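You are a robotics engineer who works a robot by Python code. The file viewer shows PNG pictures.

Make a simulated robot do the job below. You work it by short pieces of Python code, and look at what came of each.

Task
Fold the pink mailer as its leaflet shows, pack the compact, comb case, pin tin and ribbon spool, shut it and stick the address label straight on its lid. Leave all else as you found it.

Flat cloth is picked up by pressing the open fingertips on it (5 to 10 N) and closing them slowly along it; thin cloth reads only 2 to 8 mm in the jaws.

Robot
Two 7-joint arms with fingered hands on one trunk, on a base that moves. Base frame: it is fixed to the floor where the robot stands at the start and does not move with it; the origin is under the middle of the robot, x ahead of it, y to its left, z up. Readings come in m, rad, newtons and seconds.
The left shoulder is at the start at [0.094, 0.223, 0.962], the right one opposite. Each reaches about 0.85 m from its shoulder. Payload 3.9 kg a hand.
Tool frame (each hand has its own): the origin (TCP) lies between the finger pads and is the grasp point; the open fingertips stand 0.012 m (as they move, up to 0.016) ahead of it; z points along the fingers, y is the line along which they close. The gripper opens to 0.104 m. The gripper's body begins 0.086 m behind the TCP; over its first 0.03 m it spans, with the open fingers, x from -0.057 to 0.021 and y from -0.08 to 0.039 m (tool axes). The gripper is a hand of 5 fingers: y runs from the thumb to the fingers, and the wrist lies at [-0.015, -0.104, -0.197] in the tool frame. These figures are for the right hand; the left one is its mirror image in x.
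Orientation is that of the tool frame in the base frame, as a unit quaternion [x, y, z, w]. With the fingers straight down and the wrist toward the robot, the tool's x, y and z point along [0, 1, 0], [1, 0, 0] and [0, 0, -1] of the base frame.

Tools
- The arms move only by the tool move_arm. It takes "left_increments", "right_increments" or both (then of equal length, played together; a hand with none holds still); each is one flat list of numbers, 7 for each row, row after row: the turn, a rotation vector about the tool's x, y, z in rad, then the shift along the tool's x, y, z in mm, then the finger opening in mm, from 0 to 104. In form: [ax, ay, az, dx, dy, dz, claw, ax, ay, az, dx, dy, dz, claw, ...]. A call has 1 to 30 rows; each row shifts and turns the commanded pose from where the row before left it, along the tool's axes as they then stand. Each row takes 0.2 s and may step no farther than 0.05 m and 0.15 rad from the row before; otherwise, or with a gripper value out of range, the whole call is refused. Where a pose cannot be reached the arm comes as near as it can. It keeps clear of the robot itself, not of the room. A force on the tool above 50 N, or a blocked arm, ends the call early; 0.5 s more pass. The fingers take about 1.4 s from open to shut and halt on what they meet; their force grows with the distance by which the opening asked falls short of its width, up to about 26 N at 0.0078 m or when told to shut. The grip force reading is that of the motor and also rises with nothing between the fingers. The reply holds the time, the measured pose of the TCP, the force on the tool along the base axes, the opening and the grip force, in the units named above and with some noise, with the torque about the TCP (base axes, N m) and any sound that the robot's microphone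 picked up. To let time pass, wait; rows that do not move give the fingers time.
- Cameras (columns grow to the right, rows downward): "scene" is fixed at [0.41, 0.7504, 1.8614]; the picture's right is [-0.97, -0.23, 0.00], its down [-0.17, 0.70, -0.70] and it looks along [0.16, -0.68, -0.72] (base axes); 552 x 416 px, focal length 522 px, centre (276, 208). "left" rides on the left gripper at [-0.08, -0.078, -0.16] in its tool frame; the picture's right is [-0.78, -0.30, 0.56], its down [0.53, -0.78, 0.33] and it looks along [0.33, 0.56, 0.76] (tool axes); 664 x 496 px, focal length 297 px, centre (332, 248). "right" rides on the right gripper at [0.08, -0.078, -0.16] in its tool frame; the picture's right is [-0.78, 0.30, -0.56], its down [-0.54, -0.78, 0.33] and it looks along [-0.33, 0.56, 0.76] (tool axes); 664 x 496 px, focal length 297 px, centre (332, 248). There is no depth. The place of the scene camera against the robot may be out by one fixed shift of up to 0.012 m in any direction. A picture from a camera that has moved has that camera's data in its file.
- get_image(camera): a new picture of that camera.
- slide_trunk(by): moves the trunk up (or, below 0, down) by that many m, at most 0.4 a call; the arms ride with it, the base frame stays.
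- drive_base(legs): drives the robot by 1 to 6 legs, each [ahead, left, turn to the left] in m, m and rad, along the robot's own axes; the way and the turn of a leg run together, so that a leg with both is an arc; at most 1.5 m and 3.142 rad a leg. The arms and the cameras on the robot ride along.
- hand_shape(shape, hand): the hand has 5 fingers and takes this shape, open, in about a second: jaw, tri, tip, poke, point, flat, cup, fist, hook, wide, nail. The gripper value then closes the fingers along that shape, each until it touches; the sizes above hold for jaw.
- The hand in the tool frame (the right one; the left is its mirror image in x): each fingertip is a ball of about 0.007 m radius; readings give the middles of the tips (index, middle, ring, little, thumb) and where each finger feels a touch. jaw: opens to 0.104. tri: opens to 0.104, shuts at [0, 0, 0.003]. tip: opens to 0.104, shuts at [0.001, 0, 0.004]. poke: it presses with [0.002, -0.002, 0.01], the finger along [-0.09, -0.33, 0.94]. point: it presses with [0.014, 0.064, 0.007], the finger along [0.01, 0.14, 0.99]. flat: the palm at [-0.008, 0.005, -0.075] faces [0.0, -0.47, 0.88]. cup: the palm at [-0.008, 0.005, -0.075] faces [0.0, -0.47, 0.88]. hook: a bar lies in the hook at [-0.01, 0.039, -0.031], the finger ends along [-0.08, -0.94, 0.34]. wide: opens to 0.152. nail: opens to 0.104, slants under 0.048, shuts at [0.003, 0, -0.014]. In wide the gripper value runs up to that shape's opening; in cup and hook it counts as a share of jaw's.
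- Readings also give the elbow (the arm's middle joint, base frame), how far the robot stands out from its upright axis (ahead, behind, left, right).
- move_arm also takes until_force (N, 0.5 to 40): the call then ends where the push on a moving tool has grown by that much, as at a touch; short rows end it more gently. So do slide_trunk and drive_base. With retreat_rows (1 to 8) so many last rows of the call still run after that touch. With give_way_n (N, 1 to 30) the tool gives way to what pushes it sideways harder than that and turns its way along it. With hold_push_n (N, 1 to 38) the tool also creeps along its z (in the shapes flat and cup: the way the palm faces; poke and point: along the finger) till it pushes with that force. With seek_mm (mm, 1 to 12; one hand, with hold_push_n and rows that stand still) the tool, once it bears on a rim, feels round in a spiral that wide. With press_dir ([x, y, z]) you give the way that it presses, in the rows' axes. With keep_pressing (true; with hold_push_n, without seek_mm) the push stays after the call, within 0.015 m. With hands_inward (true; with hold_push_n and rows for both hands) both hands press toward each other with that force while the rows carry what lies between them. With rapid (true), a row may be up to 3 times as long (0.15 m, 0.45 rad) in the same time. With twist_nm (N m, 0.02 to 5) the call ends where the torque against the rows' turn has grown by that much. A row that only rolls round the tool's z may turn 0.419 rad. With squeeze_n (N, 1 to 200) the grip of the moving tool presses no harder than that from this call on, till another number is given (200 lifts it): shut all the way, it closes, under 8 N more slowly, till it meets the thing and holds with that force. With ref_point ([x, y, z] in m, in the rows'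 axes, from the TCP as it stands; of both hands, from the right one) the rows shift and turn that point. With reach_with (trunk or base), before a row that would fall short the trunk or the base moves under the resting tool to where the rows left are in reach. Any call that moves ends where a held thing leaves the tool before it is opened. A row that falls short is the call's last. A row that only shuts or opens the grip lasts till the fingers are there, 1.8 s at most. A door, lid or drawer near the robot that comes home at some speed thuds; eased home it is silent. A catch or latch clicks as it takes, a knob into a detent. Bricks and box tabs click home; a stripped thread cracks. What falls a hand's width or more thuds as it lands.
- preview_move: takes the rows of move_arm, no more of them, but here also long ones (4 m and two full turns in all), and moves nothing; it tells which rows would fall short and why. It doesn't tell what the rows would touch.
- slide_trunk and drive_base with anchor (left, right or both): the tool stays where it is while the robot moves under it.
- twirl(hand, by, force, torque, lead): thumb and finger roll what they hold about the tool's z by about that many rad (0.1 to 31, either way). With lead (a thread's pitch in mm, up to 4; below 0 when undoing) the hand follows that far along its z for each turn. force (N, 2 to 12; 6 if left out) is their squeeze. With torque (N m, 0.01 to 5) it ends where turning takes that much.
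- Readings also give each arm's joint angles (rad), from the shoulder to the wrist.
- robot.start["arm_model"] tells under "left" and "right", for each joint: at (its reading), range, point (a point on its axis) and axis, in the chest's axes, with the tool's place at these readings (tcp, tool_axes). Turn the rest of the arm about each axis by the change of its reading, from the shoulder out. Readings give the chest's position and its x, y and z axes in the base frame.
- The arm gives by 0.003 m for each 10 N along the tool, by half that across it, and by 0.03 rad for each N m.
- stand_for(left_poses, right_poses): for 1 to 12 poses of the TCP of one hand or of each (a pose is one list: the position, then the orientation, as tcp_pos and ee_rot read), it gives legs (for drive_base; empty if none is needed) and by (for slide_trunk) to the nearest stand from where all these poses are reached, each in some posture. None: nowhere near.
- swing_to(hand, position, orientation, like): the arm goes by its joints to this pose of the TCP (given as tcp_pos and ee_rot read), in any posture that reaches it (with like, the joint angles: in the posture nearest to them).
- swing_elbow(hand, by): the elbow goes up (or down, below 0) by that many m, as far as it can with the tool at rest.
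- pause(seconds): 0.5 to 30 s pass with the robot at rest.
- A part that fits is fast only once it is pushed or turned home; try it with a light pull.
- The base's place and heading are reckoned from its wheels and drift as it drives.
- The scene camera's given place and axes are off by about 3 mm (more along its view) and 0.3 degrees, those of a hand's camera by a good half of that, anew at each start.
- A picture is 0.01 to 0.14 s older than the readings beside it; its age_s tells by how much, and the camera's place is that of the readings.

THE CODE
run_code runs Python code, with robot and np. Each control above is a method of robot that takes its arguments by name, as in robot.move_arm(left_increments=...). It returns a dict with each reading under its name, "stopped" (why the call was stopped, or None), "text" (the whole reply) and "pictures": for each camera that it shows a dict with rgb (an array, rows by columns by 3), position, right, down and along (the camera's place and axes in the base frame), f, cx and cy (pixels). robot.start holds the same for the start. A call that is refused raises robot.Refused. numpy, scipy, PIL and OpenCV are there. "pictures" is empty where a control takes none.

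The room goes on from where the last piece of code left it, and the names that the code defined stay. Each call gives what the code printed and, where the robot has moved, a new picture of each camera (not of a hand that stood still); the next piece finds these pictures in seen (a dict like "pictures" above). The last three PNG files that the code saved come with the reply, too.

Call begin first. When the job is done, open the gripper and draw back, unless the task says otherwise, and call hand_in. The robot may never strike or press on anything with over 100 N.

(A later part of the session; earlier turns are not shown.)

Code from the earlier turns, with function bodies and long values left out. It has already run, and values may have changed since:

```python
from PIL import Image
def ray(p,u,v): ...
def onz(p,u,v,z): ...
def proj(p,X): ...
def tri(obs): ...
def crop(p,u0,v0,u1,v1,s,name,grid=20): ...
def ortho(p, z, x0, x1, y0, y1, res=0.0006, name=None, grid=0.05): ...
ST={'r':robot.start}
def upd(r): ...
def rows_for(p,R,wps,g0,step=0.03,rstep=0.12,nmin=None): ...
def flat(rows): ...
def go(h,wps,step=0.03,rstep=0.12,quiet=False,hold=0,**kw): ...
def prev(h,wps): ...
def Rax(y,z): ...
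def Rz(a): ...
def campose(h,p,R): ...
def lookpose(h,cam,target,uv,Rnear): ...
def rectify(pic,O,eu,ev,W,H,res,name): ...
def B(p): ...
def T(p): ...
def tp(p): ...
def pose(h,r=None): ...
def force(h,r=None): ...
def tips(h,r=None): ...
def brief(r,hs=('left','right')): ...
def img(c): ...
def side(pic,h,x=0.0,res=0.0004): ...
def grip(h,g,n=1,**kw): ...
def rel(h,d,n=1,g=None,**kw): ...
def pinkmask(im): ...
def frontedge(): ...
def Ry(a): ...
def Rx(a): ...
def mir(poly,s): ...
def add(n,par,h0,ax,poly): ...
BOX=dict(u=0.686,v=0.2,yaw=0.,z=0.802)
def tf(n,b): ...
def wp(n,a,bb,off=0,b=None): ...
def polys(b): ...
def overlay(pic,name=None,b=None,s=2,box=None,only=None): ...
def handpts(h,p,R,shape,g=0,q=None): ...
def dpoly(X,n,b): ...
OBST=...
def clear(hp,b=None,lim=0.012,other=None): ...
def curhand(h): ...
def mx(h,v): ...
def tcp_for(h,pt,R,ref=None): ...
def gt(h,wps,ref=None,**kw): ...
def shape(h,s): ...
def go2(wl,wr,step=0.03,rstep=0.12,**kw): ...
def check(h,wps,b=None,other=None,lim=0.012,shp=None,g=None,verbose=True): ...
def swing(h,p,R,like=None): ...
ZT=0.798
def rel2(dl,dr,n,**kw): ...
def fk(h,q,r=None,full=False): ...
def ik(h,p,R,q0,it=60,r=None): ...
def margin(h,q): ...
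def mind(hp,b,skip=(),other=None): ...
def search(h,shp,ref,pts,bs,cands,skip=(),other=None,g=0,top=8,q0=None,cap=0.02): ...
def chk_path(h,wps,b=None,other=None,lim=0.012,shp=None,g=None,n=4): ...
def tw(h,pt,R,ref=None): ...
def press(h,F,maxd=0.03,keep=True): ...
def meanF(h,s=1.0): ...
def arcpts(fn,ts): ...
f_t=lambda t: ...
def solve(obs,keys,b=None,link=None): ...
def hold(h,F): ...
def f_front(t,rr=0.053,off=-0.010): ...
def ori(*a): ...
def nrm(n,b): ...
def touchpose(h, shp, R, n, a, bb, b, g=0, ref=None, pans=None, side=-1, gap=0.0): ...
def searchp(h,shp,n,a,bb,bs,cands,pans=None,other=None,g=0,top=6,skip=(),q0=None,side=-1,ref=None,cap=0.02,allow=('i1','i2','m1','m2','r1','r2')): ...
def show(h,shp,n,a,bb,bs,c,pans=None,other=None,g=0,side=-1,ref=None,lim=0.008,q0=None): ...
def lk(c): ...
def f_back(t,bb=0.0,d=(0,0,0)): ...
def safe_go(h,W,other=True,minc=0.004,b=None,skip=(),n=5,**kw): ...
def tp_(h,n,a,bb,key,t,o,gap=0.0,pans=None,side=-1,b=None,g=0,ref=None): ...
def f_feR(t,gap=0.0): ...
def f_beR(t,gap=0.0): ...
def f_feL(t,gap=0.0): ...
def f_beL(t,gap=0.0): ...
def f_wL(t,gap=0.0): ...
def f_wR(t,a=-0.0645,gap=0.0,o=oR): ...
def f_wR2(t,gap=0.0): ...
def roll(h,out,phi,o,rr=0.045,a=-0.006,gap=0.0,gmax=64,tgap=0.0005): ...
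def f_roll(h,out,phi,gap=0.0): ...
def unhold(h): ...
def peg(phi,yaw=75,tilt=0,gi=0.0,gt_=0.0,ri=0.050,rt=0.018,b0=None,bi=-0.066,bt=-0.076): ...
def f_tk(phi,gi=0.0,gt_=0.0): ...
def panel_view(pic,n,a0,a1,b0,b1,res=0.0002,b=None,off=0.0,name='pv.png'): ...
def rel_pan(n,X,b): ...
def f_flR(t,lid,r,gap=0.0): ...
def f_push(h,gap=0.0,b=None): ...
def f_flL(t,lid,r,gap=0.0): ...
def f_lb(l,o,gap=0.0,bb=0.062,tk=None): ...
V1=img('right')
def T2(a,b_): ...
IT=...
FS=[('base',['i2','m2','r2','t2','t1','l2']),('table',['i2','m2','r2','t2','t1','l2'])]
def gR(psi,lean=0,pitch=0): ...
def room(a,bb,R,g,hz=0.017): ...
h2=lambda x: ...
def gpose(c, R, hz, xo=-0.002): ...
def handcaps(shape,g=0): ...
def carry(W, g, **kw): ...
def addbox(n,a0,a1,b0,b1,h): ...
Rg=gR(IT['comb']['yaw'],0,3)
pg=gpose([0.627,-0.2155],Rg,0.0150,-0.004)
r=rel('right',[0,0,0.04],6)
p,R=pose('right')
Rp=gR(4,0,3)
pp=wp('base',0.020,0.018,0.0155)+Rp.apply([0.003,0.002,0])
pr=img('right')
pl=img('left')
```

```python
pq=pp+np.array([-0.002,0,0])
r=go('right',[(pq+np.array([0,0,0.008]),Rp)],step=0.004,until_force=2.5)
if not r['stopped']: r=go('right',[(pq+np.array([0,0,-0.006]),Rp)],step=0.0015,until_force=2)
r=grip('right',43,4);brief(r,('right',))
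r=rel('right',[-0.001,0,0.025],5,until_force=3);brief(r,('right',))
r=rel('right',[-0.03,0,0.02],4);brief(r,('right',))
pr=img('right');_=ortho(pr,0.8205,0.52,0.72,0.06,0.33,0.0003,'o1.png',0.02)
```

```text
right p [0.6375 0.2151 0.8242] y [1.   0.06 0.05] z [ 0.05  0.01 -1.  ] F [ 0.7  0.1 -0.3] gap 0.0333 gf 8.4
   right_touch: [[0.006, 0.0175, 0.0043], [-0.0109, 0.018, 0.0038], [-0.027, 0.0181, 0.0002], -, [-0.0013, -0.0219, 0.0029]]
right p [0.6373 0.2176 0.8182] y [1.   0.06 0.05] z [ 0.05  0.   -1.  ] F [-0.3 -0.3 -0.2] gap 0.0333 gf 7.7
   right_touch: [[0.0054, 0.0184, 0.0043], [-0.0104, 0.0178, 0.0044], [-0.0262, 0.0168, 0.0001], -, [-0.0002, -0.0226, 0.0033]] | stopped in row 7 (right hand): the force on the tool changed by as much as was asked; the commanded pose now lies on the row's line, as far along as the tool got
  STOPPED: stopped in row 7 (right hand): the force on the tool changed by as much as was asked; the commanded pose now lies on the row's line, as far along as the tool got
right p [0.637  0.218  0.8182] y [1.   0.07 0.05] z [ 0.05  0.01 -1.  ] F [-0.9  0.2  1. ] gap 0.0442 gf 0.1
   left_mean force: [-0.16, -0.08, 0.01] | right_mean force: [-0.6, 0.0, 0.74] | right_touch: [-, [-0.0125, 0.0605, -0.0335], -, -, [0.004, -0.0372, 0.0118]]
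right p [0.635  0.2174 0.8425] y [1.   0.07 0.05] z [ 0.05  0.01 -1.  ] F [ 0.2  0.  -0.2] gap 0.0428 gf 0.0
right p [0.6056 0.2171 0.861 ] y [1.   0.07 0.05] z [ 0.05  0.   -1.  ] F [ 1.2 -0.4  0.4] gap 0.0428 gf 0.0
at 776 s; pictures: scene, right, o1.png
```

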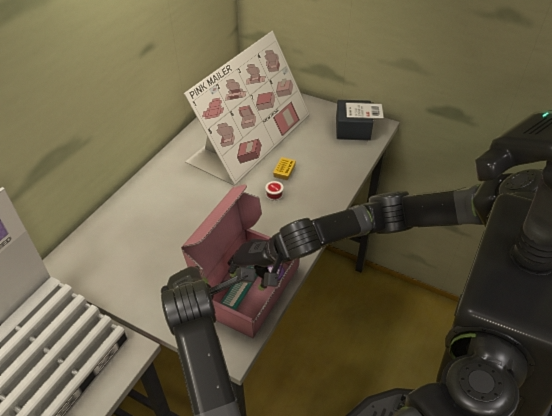

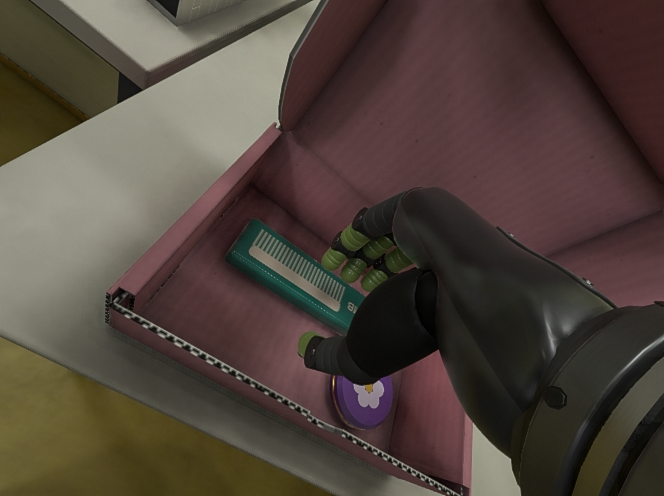

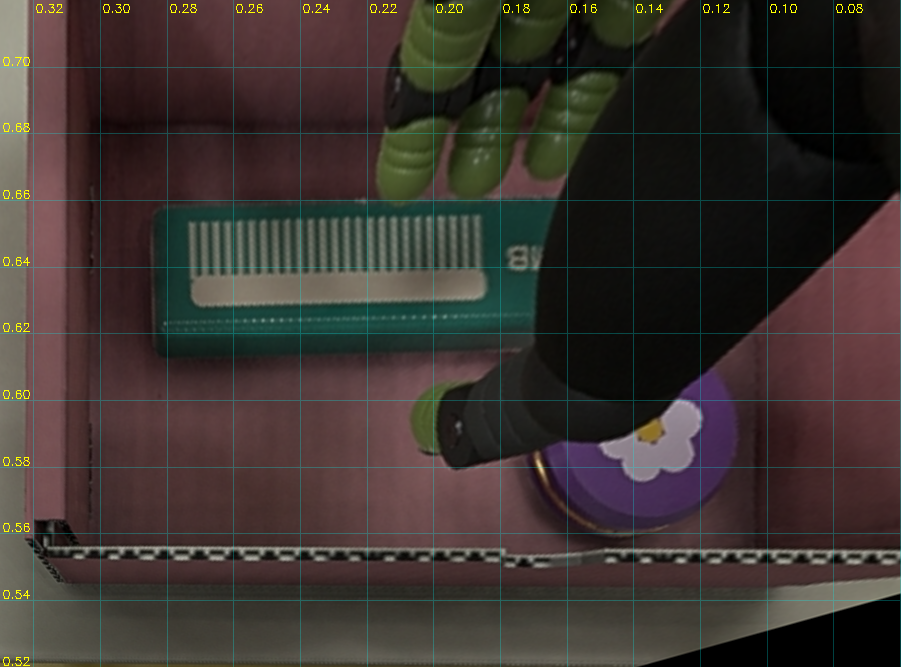

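```python
addbox('comb',0.005,0.043,-0.051,0.087,0.018)
grip('right',8,5,squeeze_n=200)
p,R=pose('right');print((R.inv().apply(tips('right')-p)*1000).round(0))
for pit in (8,14,20):
    Rq=gR(0,0,pit)
    for u in (0.596,0.600,0.632):
        pq=np.array([u,0.2195,0.8185]);hp=handpts('right',pq,Rq,'jaw',8)
        low=hp[1][:,2]<0.8025+0.018+0.004
        o_=OBST.pop('comb');m=mind(hp,BOX,FS);OBST['comb']=o_
        fr=[(round((hp[1][k,0]+hp[2][k]),4),str(hp[0][k])) for k in np.where(low)[0]];print(pit,u,m,max(fr),(hp[1][:,2]-hp[2]).min().round(4))
```

```text
[[  6.  11.   4.]
 [-10.  10.   3.]
 [-29.  10.  -1.]
 [-42.  14. -12.]
 [  0. -12.   3.]]
8 0.596 (np.float64(0.0018980501802023618), 'front/t0') (np.float64(0.6144), 'm2') 0.806
8 0.6 (np.float64(0.005892568319220661), 'front/t0') (np.float64(0.6184), 'm2') 0.806
8 0.632 (np.float64(0.022897795142688502), 'base/i1') (np.float64(0.6504), 'm2') 0.806
14 0.596 (np.float64(-0.003664482069106762), 'front/t0') (np.float64(0.6146), 'm2') 0.8049
14 0.6 (np.float64(0.0003300360699115372), 'front/t0') (np.float64(0.6186), 'm2') 0.8049
14 0.632 (np.float64(0.024607739113530064), 'base/i1') (np.float64(0.6506), 'm2') 0.8049
20 0.596 (np.float64(-0.010029277107888895), 'front/t0') (np.float64(0.6147), 'm2') 0.8039
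20 0.6 (np.float64(-0.006185779294356836), 'front/t0') (np.float64(0.6187), 'm2') 0.8039
20 0.632 (np.float64(0.01850130644814918), 'front/wrist') (np.float64(0.6507), 'm2') 0.8039
at 778 s; pictures: scene, right
```

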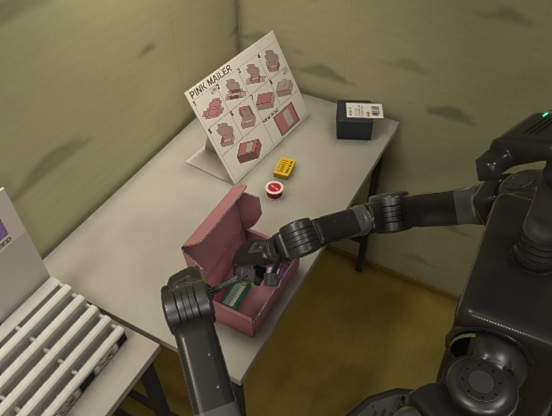

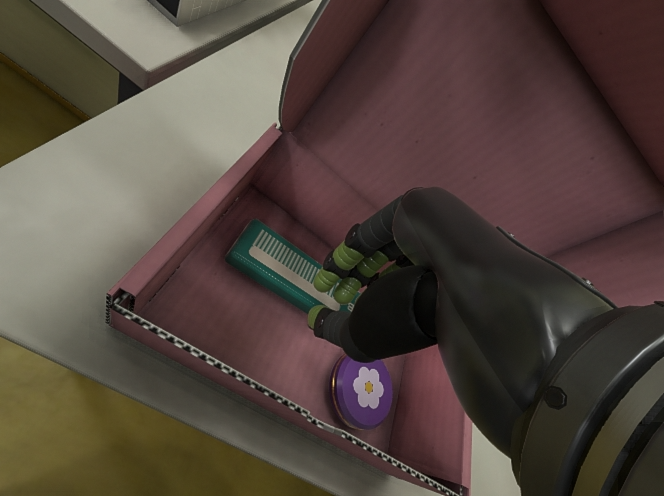

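```python
Rq=gR(0,0,8);pq=np.array([0.5985,0.2185,0.8180])
r=go('right',[(pq+np.array([0.001,0,0.03]),Rq)],step=0.006)
r=go('right',[(pq,Rq)],step=0.003,until_force=1.5)
pl0=img('left')
if not r['stopped']:
    p,R=pose('right')
    r=go('right',[(np.array([0.622,pq[1],p[2]]),Rq)],step=0.003,until_force=2)
pr=img('right');_=ortho(pr,0.8205,0.52,0.72,0.06,0.33,0.0003,'o1.png',0.02)
pl=img('left');_=crop(pl,360,100,620,330,4,'o2.png')
```

```text
right p [0.5997 0.2186 0.8481] y [ 0.99 -0.    0.14] z [ 0.14 -0.   -0.99] F [ 0.4  0.1 -0.1] gap 0.0081 gf 0.1
right p [0.5994 0.2188 0.824 ] y [ 0.99 -0.    0.14] z [ 0.14 -0.   -0.99] F [-0.1  0.1  0.2] gap 0.0076 gf 0.1
   stopped in row 10 (right hand): the force on the tool changed by as much as was asked; the commanded pose now lies on the row's line, as far along as the tool got
  STOPPED: stopped in row 10 (right hand): the force on the tool changed by as much as was asked; the commanded pose now lies on the row's line, as far along as the tool got
at 782 s; pictures: scene, right, o1.png, o2.png
```

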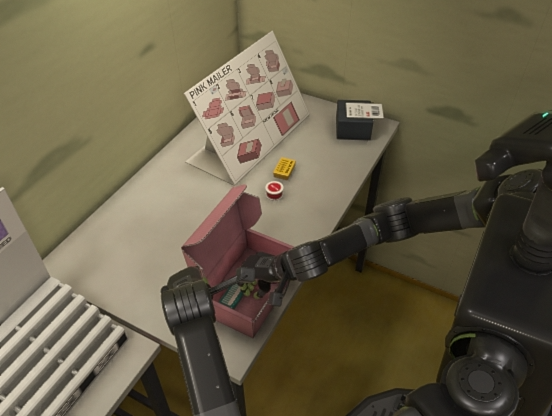

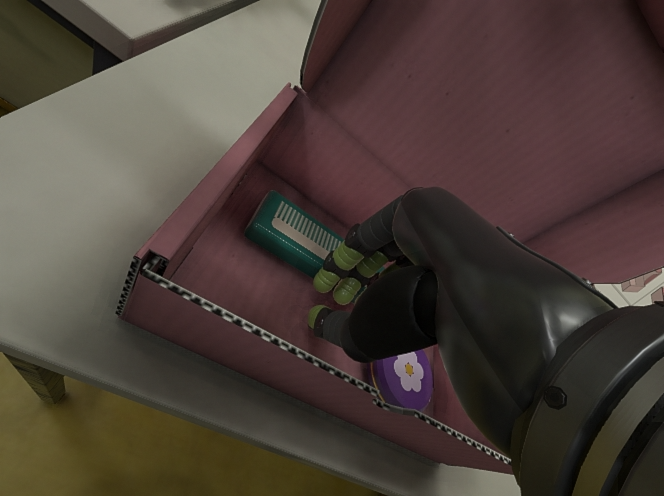

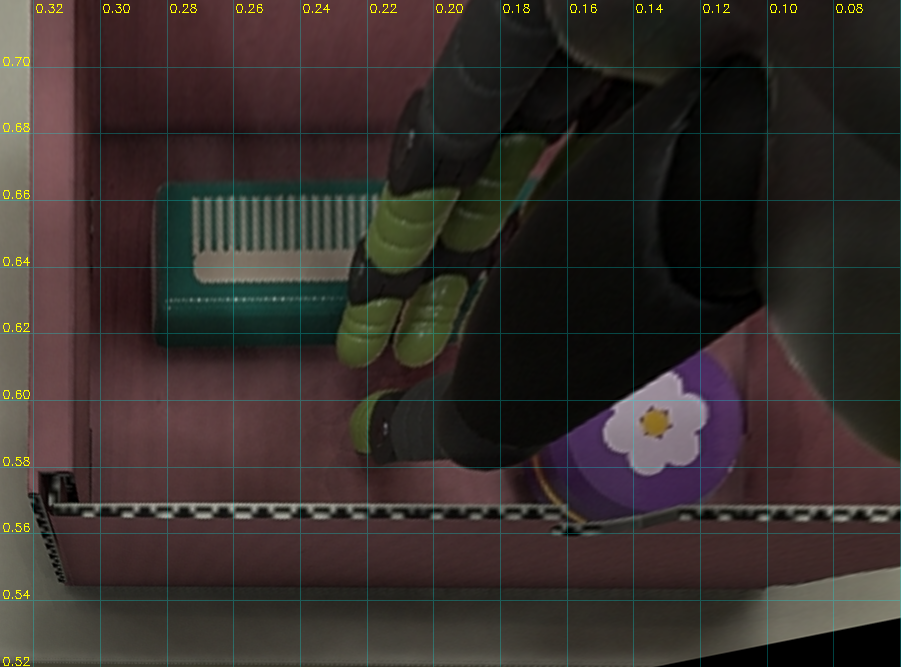

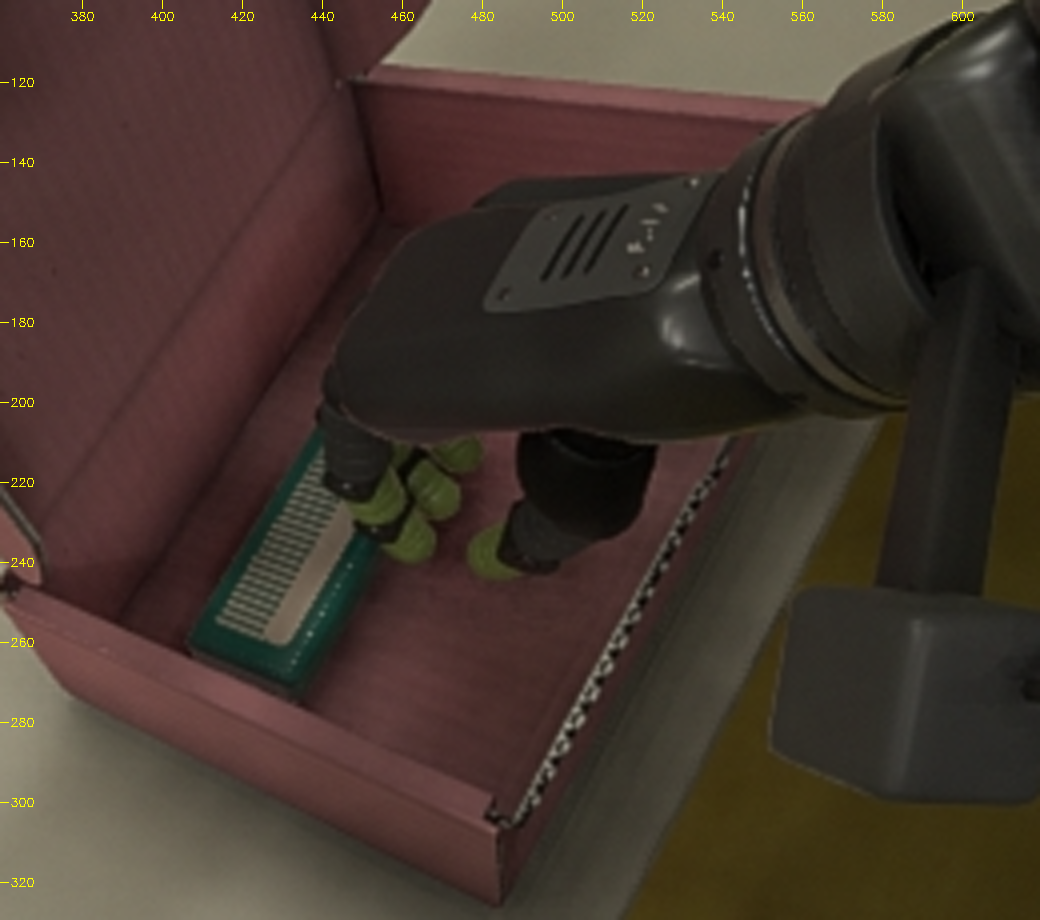

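```python
p,R=pose('right')
r=go('right',[(np.array([0.595,0.2185,0.8235]),Rq),(np.array([0.594,0.2185,0.8185]),Rq)],step=0.002,until_force=1.5)
p,R=pose('right')
r=go('right',[(np.array([0.620,0.2185,p[2]+0.0005]),Rq)],step=0.003,until_force=2.5)
pl=img('left');overlay(pl,'o2.png',BOX,s=4,box=(340,100,620,340),only=['back','base','front','inR','inL'])
```

```text
right p [0.5941 0.2175 0.8203] y [ 0.99 -0.    0.14] z [ 0.14 -0.   -0.99] F [-0.1 -0.1  0.3] gap 0.0076 gf 0.1
right p [0.6196 0.2195 0.8202] y [ 0.99 -0.    0.14] z [ 0.14  0.01 -0.99] F [-0.  -0.2  1.1] gap 0.0075 gf 0.1
   right_touch: [-, [-0.0123, 0.0252, 0.0028], -, -, -]
at 786 s; pictures: scene, right, o2.png
```

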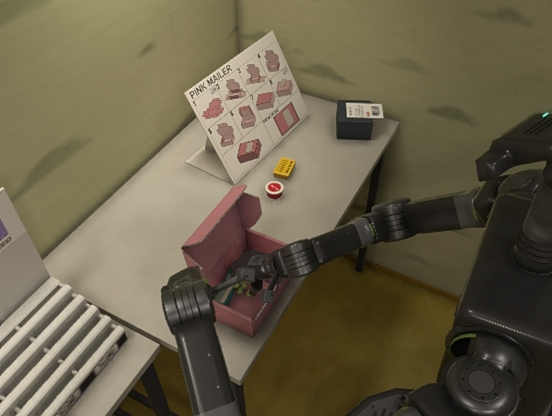

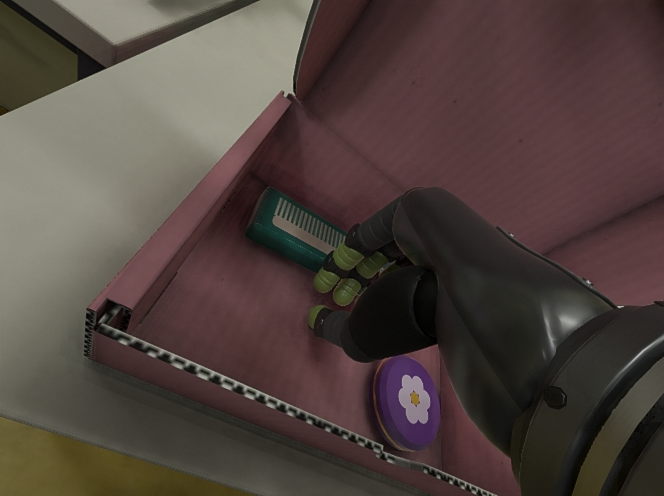

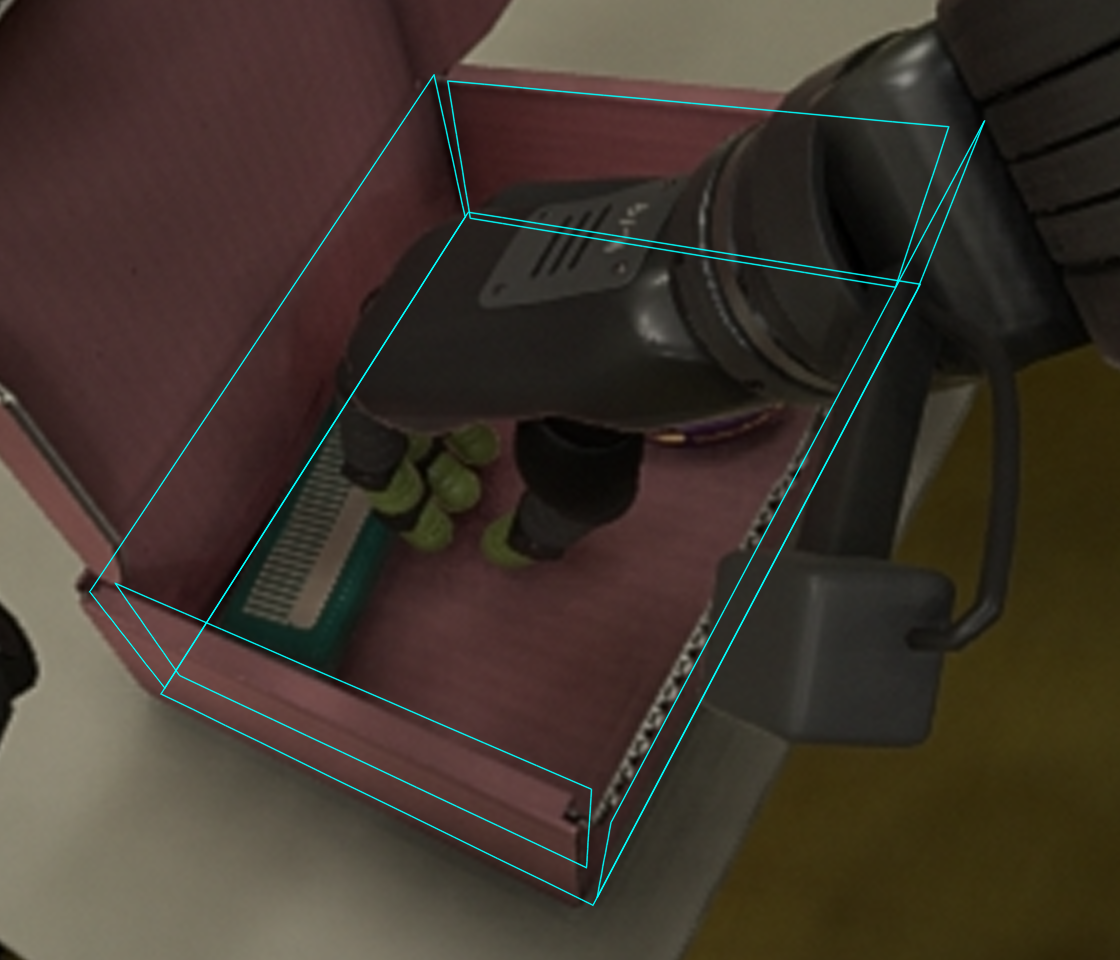

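```python
r=rel('right',[-0.006,0,0.004],2);r=rel('right',[0,0,0.05],5)
p,R=pose('right')
go('right',[(np.array([0.59,0.15,0.92]),gR(20))],step=0.02,hold=3)
pr=img('right');pl=img('left')
a=ortho(pr,0.8215,0.52,0.72,0.06,0.33,0.0003,None,0.02);b_=ortho(pr,0.870,0.52,0.72,0.06,0.33,0.0003,None,0.02)
Image.fromarray(np.vstack([a,b_])).save('o1.png')
overlay(pr,'o2.png',BOX,s=2,only=['back','base','front','inR','inL','lid','tuck','flL'])
```

```text
right p [0.592  0.1504 0.9209] y [0.94 0.35 0.  ] z [ 0.  0. -1.] F [-0.3 -0.2  0.1] gap 0.008 gf 0.1
   left_mean force: [-0.01, 0.42, -0.04] | right_mean force: [-0.34, -0.05, 0.11]
at 790 s; pictures: scene, right, o1.png, o2.png
```

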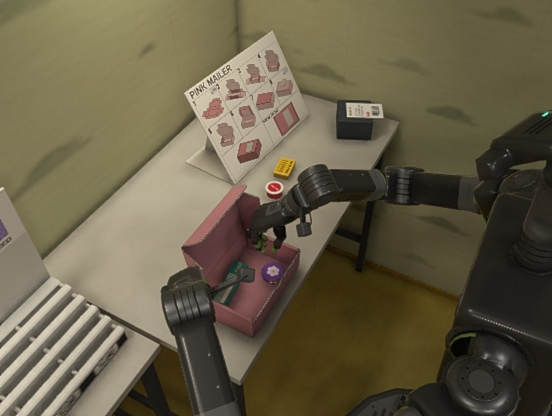

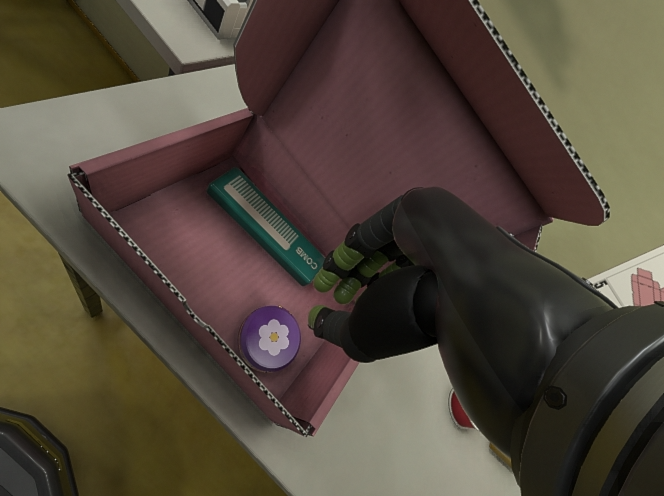

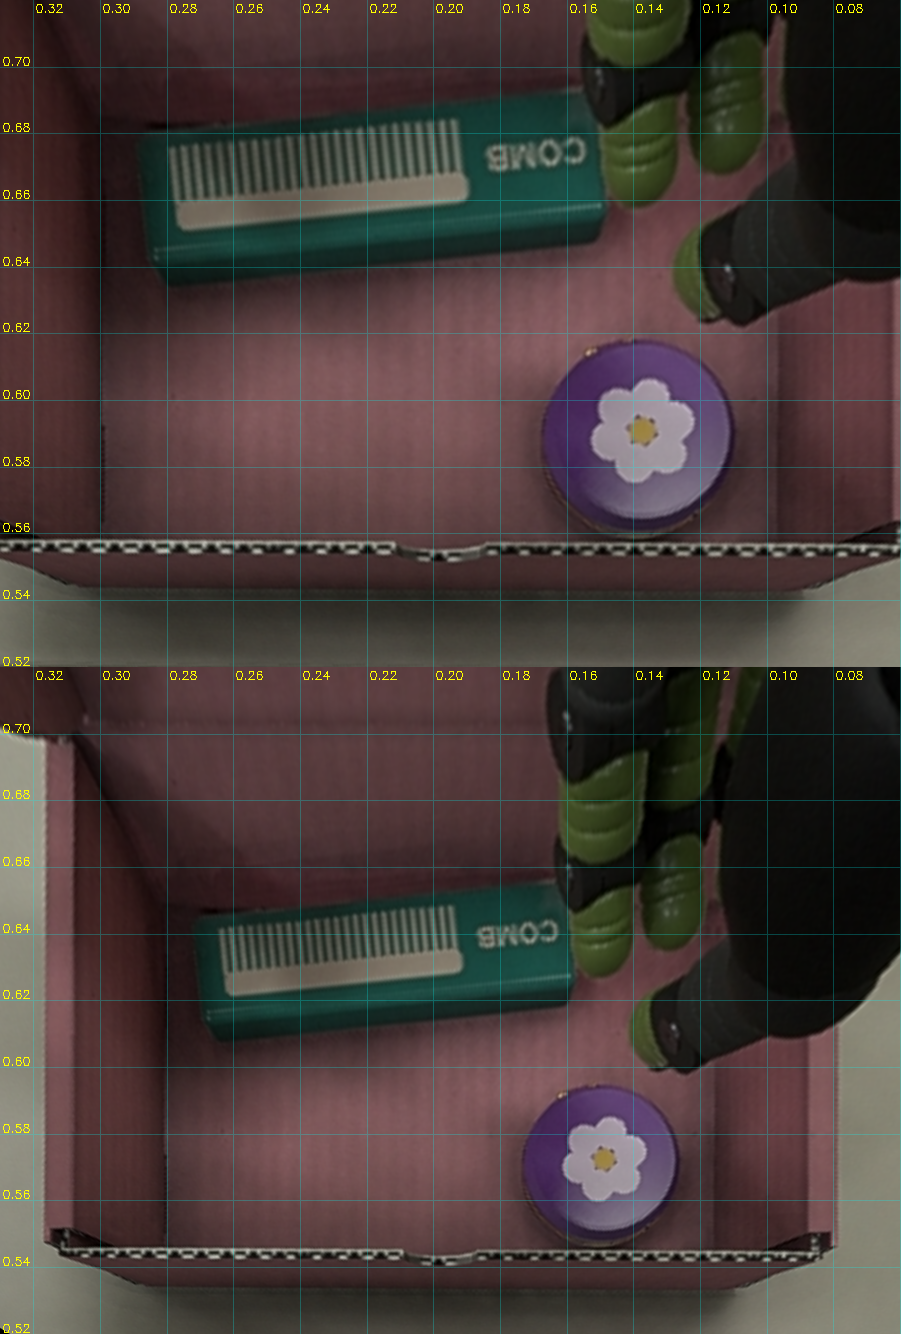

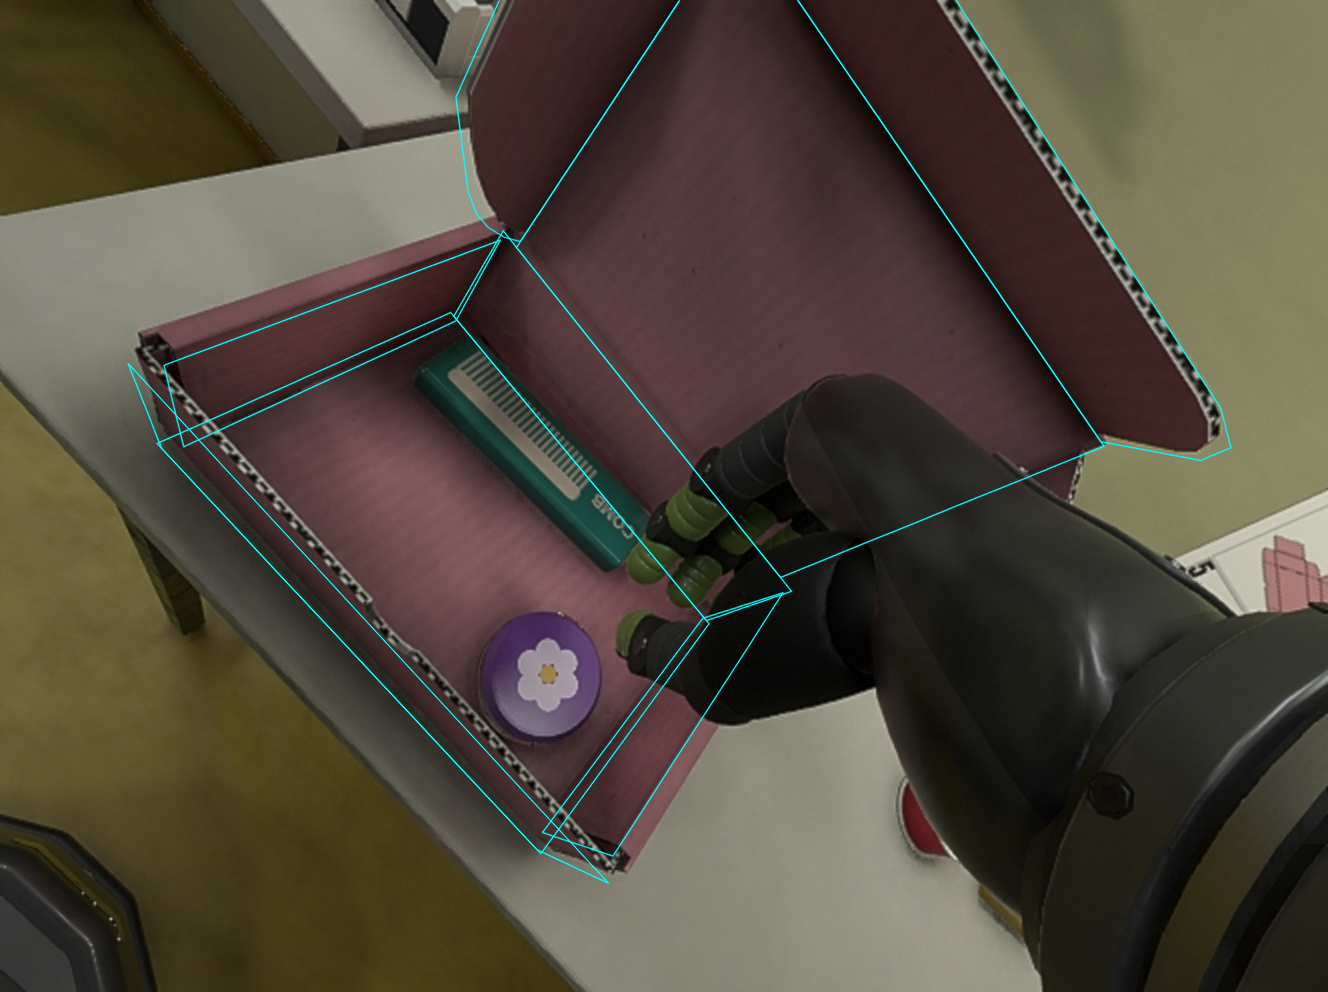

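```python
BOX.update(u=0.620,v=0.198,yaw=-0.3,front=88)
addbox('comb',0.023,0.07,-0.05,0.089,0.018);addbox('compact',-0.056,-0.006,-0.086,-0.036,0.019)
L1=onz(V1,h2(427),h2(98),ZT+0.002);L2=onz(V1,h2(735),h2(405),ZT+0.002);L3=T2((1280,290),(1296,78));print(L1,L2,L3)
nL=np.cross(L2-L1,L3[0]-L1);nL/=np.linalg.norm(nL);nL*=-np.sign(nL[0]);print(nL)
Rg=gR(IT['tin']['yaw'],-13);pg=gpose(IT['tin']['c'],Rg,0.0165,0.0)
q,e=ik('right',pg,Rg,ST['r']['right_joint angles'],it=100);print(q.round(2),e,margin('right',q))
hp=handpts('right',pg,Rg,'tri',64,q);d=(hp[1]-L1)@nL-hp[2];print('leaflet',d.min(),hp[0][d.argmin()])
o_=OBST.pop('tin');l_=OBST.pop('leaflet');print(mind(hp,BOX,FS));OBST['tin']=o_;OBST['leaflet']=l_
Rp=gR(90,-13)
for bb in (0.036,0.04,0.044):
    pp=wp('base',-0.020,bb,0.018);q,e=ik('right',pp,Rp,q,it=100);print(bb,e,margin('right',q),mind(handpts('right',pp,Rp,'tri',55,q),BOX,FS,curhand('left')))
```

```text
[ 0.8503 -0.1001  0.8   ] [ 0.829  -0.3641  0.8   ] (array([ 0.9475, -0.5338,  1.0683]), [array([ 0.5, -0.3]), array([-0.7,  0.5])])
[-0.8947  0.0722  0.4409]
[ 1.03  0.68 -0.77  0.98  0.79 -0.96 -0.06] 7.082966275102836e-05 0.6306959688956271
leaflet 0.049224662158492805 m2
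(np.float64(0.02034147604823356), 'table/i1')
0.036 0.0002845044339046161 0.6858951250507479 (np.float64(0.01493778422608791), 'inL/m0')
0.04 2.5588969985685997e-05 0.6752424000238196 (np.float64(0.010937784226087903), 'inL/m0')
0.044 2.232425093667069e-05 0.6652978249281929 (np.float64(0.006937784226087892), 'inL/m0')
at 790 s; pictures: none, as the robot has not moved
```

```python
OBST['leaflet']=([0.835,-0.56,0.8],[1.05,-0.09,1.08])
p,R=pose('right')
safe_go('right',[(np.array([0.57,0.04,0.925]),gR(15)),(np.array([0.64,-0.12,0.92]),Rg)],step=0.03)
shape('right','tri');grip('right',66,4)
safe_go('right',[(pg+np.array([0,0,0.085]),Rg),(pg+np.array([0,0,0.042]),Rg)],step=0.02,hold=3)
pr=img('right');_=ortho(pr,0.823,0.69,0.80,-0.29,-0.16,0.0002,'o1.png',0.01);print(pg)
```

```text
right p [ 0.639  -0.1201  0.9206] y [ 0.99  0.14 -0.  ] z [ 0.03 -0.22 -0.97] F [ 0.2 -0.4  0.2] gap 0.008 gf 0.0
right p [ 0.7443 -0.2236  0.8564] y [ 0.99  0.14 -0.  ] z [ 0.03 -0.22 -0.97] F [-0.   0.2 -0.6] gap 0.0646 gf 0.0
   left_mean force: [0.0, 0.38, 0.08] | right_mean force: [0.71, 0.16, -0.38]
[ 0.7435 -0.224   0.8145]
at 798 s; pictures: scene, right, o1.png
```

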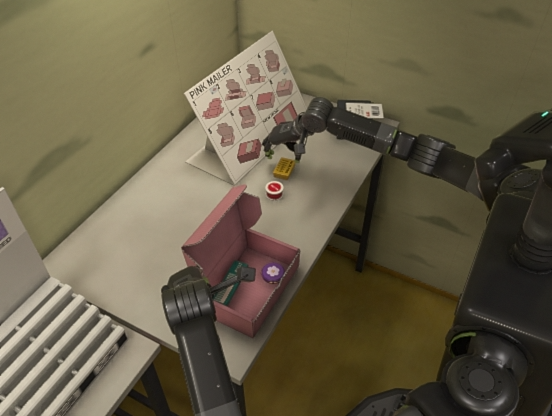

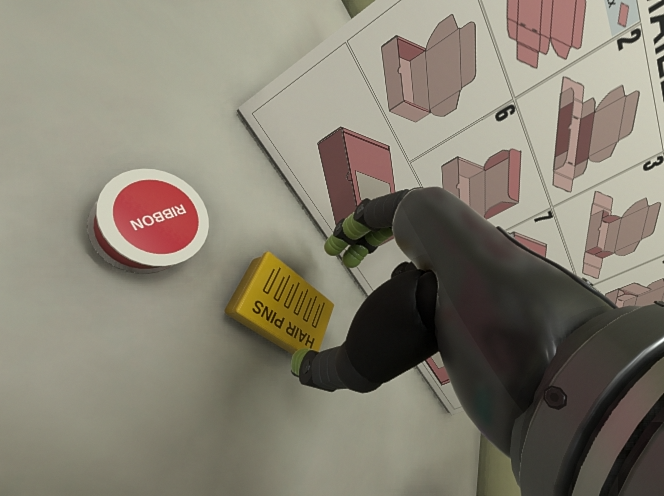

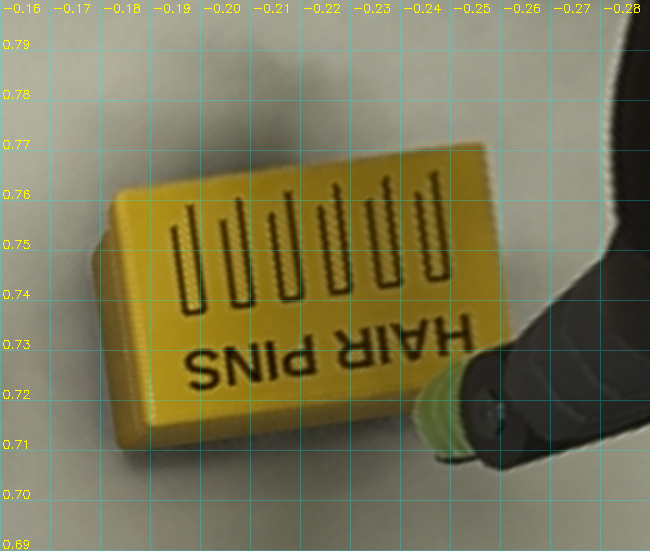

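```python
pg=gpose([0.744,-0.2225],Rg,0.0175,0.0)
r=go('right',[(pg+np.array([0,0,0.02]),Rg),(pg,Rg)],step=0.004,until_force=3)
r=go('right',[(pg,Rg)],hold=1)
r=grip('right',0,1,squeeze_n=10)
r=grip('right',0,3);brief(r,('right',))
zg=pose('right')[0][2]-ZT
r=rel('right',[-0.005,0,0.05],7);brief(r,('right',))
```

```text
right p [ 0.7433 -0.2237  0.8162] y [ 0.99  0.13 -0.  ] z [ 0.03 -0.23 -0.97] F [-0.5 -0.1  0.7] gap 0.0646 gf 0.0
right p [ 0.7433 -0.2223  0.8138] y [0.99 0.14 0.  ] z [ 0.03 -0.22 -0.97] F [0.9 0.6 0.2] gap 0.0646 gf 0.2
right p [ 0.7434 -0.2222  0.814 ] y [0.99 0.14 0.  ] z [ 0.03 -0.22 -0.97] F [ 0.3 -0.2 -0.3] gap 0.0412 gf 10.2
   left_mean force: [0.01, 0.06, -0.77] | right_mean force: [-0.01, 0.07, -0.26] | right_touch: [[0.0094, 0.0223, 0.0054], [-0.01, 0.0232, 0.0021], -, -, [0.0003, -0.024, 0.0014]]
right p [ 0.7381 -0.225   0.8645] y [0.99 0.14 0.  ] z [ 0.03 -0.22 -0.97] F [-0.1 -0.5 -1.4] gap 0.041 gf 10.4
   right_touch: [[0.0082, 0.0212, 0.004], [-0.0091, 0.0219, 0.0018], -, -, [-0.0002, -0.0245, 0.0008]]
at 806 s; pictures: scene, right
```

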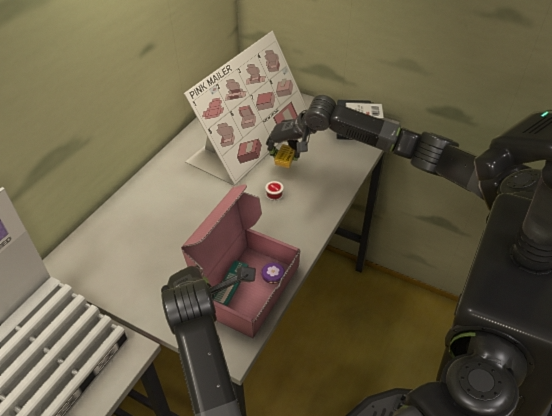

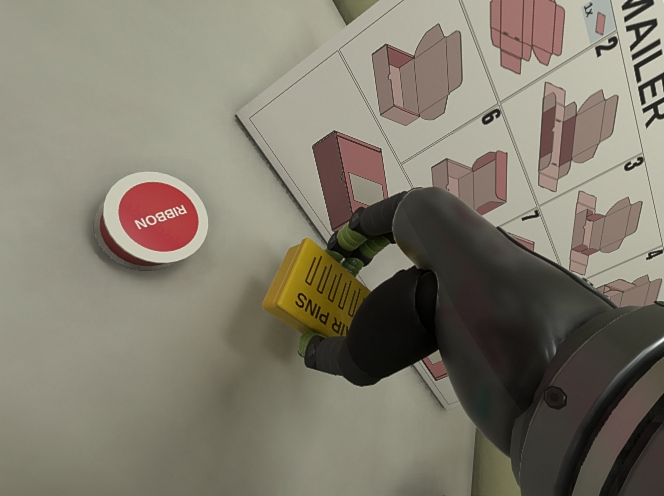

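```python
del OBST['tin']
Rp=gR(90,-13);pp=wp('base',-0.021,0.015,0.0005+zg);print(pp,zg,mind(handpts('right',pp,Rp,'tri',54),BOX,FS))
carry([(np.array([0.69,-0.20,0.915]),Rg),(np.array([0.58,-0.02,0.92]),gR(55,-13)),(np.array([0.575,0.15,0.915]),Rp),(np.array([pp[0],pp[1],0.905]),Rp),(pp+np.array([0,0,0.035]),Rp)],44,step=0.025,hold=3)
pr=img('right');pl=img('left')
_=crop(pl,360,100,620,330,4,'o2.png');print(ST['r']['right_joint angles'])
p,R=pose('right');_=ortho(pr,p[2]-zg+0.025,0.52,0.72,0.06,0.33,0.0003,'o1.png',0.02)
```

```text
[0.5991 0.2131 0.8185] 0.015999999999999903 (np.float64(0.008359990300853416), 'compact/t2')
worst (np.float64(0.019352229129343076), 'tuck/wrist')
right p [0.6003 0.2161 0.855 ] y [0. 1. 0.] z [ 0.23  0.   -0.97] F [-0.3  0.4 -1.4] gap 0.0388 gf 9.8
   left_mean force: [-0.02, -0.25, -0.17] | right_mean force: [0.14, -0.02, -0.8] | right_touch: [[0.0086, 0.0223, 0.0043], [-0.0089, 0.0232, 0.0033], -, -, [-0.0011, -0.024, 0.0024]]
[1.044, 0.316, -0.981, 1.504, 1.199, -1.215, -0.733]
at 812 s; pictures: scene, right, o2.png, o1.png
```

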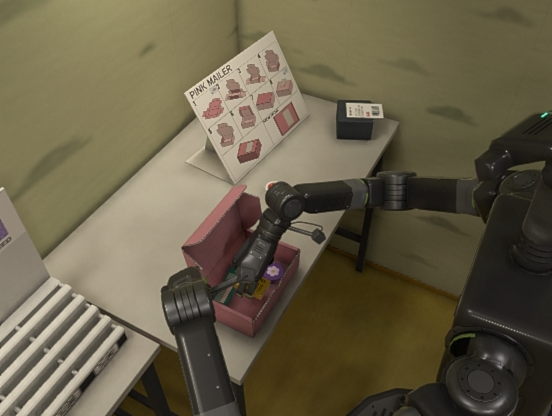

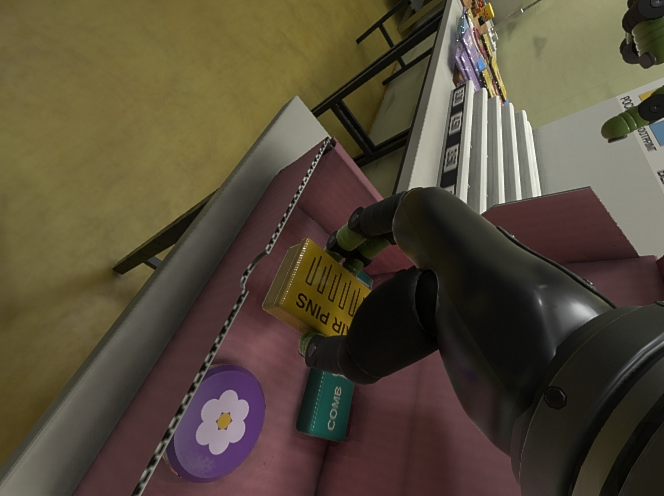

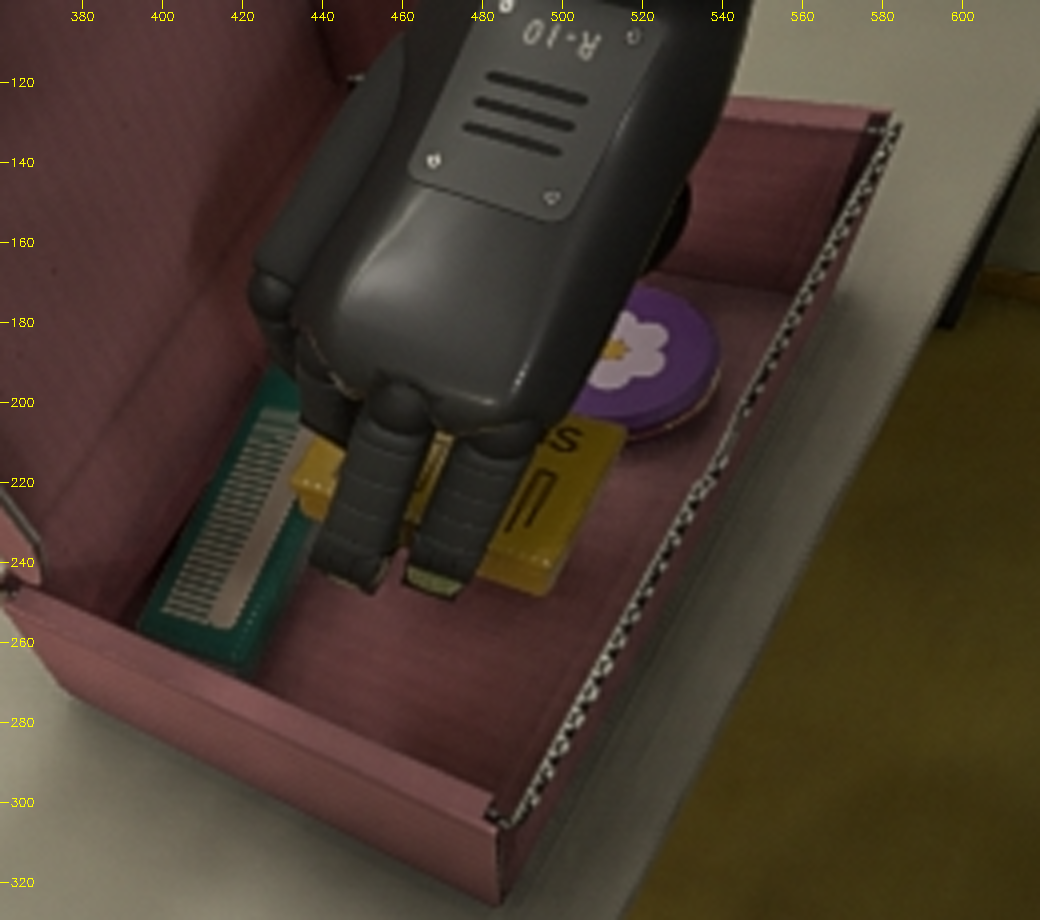

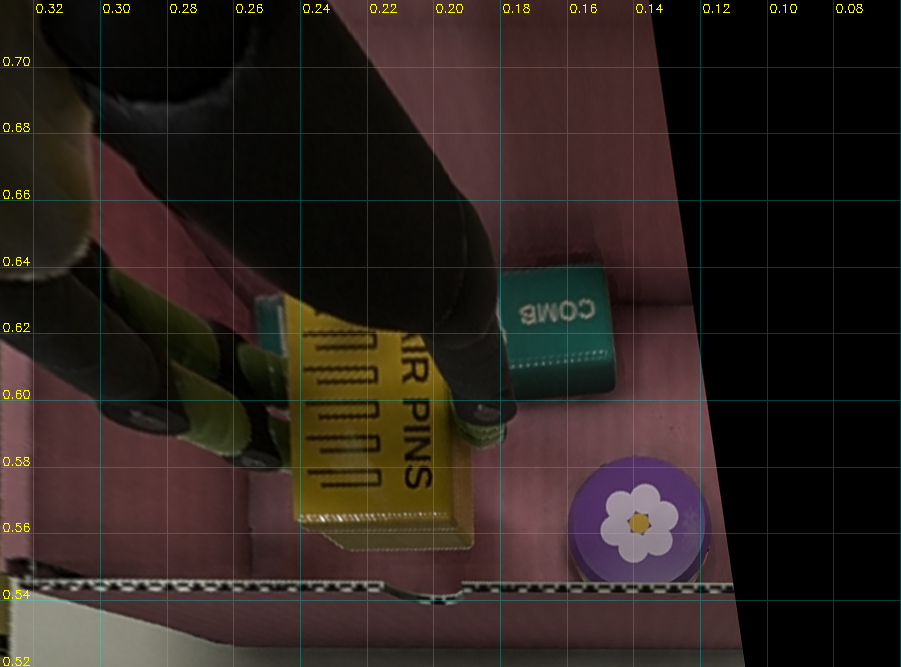

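```python
pq=np.array([0.6015,0.2095,pp[2]])
r=go('right',[(pq+np.array([0,0,0.028]),Rp),(pq+np.array([0,0,0.007]),Rp)],step=0.004,until_force=2.5)
if not r['stopped']: r=go('right',[(pq+np.array([0,0,-0.006]),Rp)],step=0.0015,until_force=2)
r=grip('right',53,4);brief(r,('right',))
r=rel('right',[0,0,0.03],5,until_force=3);brief(r,('right',))
go('right',[(np.array([0.59,0.19,0.905]),Rp),(np.array([0.585,0.15,0.92]),gR(20))],step=0.02,hold=3)
pr=img('right');_=ortho(pr,0.8245,0.52,0.72,0.06,0.33,0.0003,'o1.png',0.02)
```

```text
right p [0.602  0.2085 0.8251] y [ 0.  1. -0.] z [ 0.22 -0.   -0.98] F [ 0.8  0.6 -0.7] gap 0.0394 gf 9.9
   right_touch: [[0.0091, 0.0215, 0.0032], [-0.0087, 0.023, 0.0031], -, -, [-0.0005, -0.0234, 0.0026]]
right p [0.6014 0.2102 0.8178] y [ 0.  1. -0.] z [ 0.22 -0.   -0.98] F [ 0.1 -0.5  0.9] gap 0.0396 gf 10.0
   right_touch: [[0.0103, 0.0231, 0.0057], [-0.009, 0.0226, 0.0018], -, -, [0.0, -0.0234, 0.0025]] | stopped in row 8 (right hand): the force on the tool changed by as much as was asked; the commanded pose now lies on the row's line, as far along as the tool got
  STOPPED: stopped in row 8 (right hand): the force on the tool changed by as much as was asked; the commanded pose now lies on the row's line, as far along as the tool got
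right p [0.6026 0.2095 0.8182] y [ 0.  1. -0.] z [ 0.22 -0.   -0.97] F [-0.5 -0.   0.3] gap 0.0532 gf 0.1
   left_mean force: [-0.06, 0.08, -0.1] | right_mean force: [0.1, -0.18, 0.47]
right p [0.601  0.209  0.8465] y [ 0.  1. -0.] z [ 0.22 -0.   -0.97] F [ 0.2 -0.1 -0.2] gap 0.0532 gf 0.1
right p [0.5859 0.1508 0.9198] y [0.94 0.35 0.  ] z [ 0. -0. -1.] F [-0.3 -0.4  0.3] gap 0.0532 gf 0.0
   left_mean force: [-0.19, 0.15, 0.0] | right_mean force: [-0.23, -0.27, -0.04]
at 824 s; pictures: scene, right, o1.png
```

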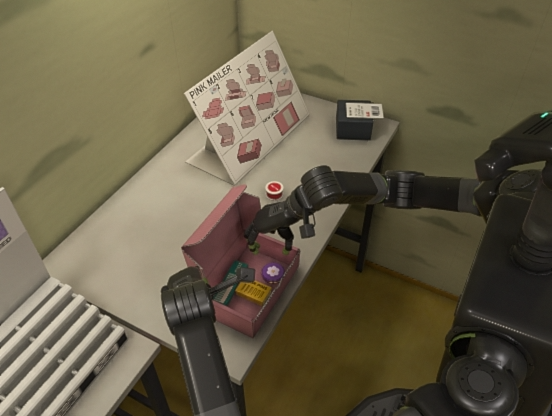

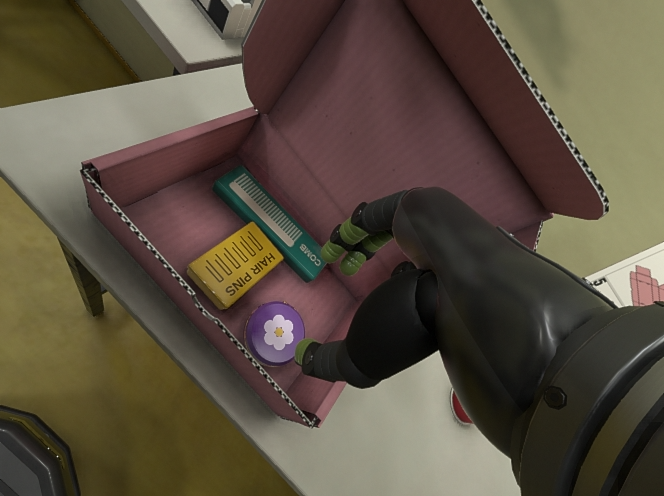

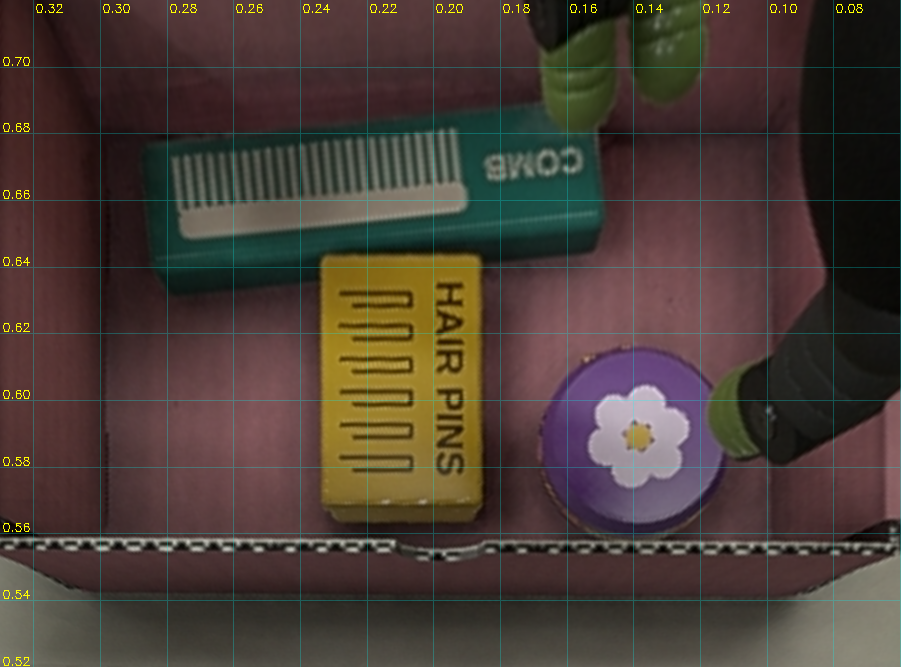

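```python
addbox('tin',-0.054,0.021,-0.012,0.036,0.025)
Rg=gR(5);pg=gpose(IT['spool']['c'],Rg,0.020,0.0)
grip('right',68,3)
safe_go('right',[(np.array([0.57,0.04,0.925]),gR(15)),(np.array([0.62,-0.08,0.92]),Rg),(pg+np.array([0,0,0.085]),Rg),(pg+np.array([0,0,0.045]),Rg)],step=0.028,hold=2)
pr=img('right');_=ortho(pr,0.8293,0.68,0.77,-0.17,-0.07,0.0002,'o1.png',0.01);print(pg)
```

```text
right p [ 0.7237 -0.1226  0.8643] y [ 1.    0.09 -0.  ] z [-0. -0. -1.] F [ 0.1 -0.5 -0.7] gap 0.0685 gf 0.1
   left_mean force: [-0.05, 0.18, 0.17] | right_mean force: [0.39, -0.02, -0.06]
[ 0.7245 -0.1228  0.818 ]
at 829 s; pictures: scene, right, o1.png
```

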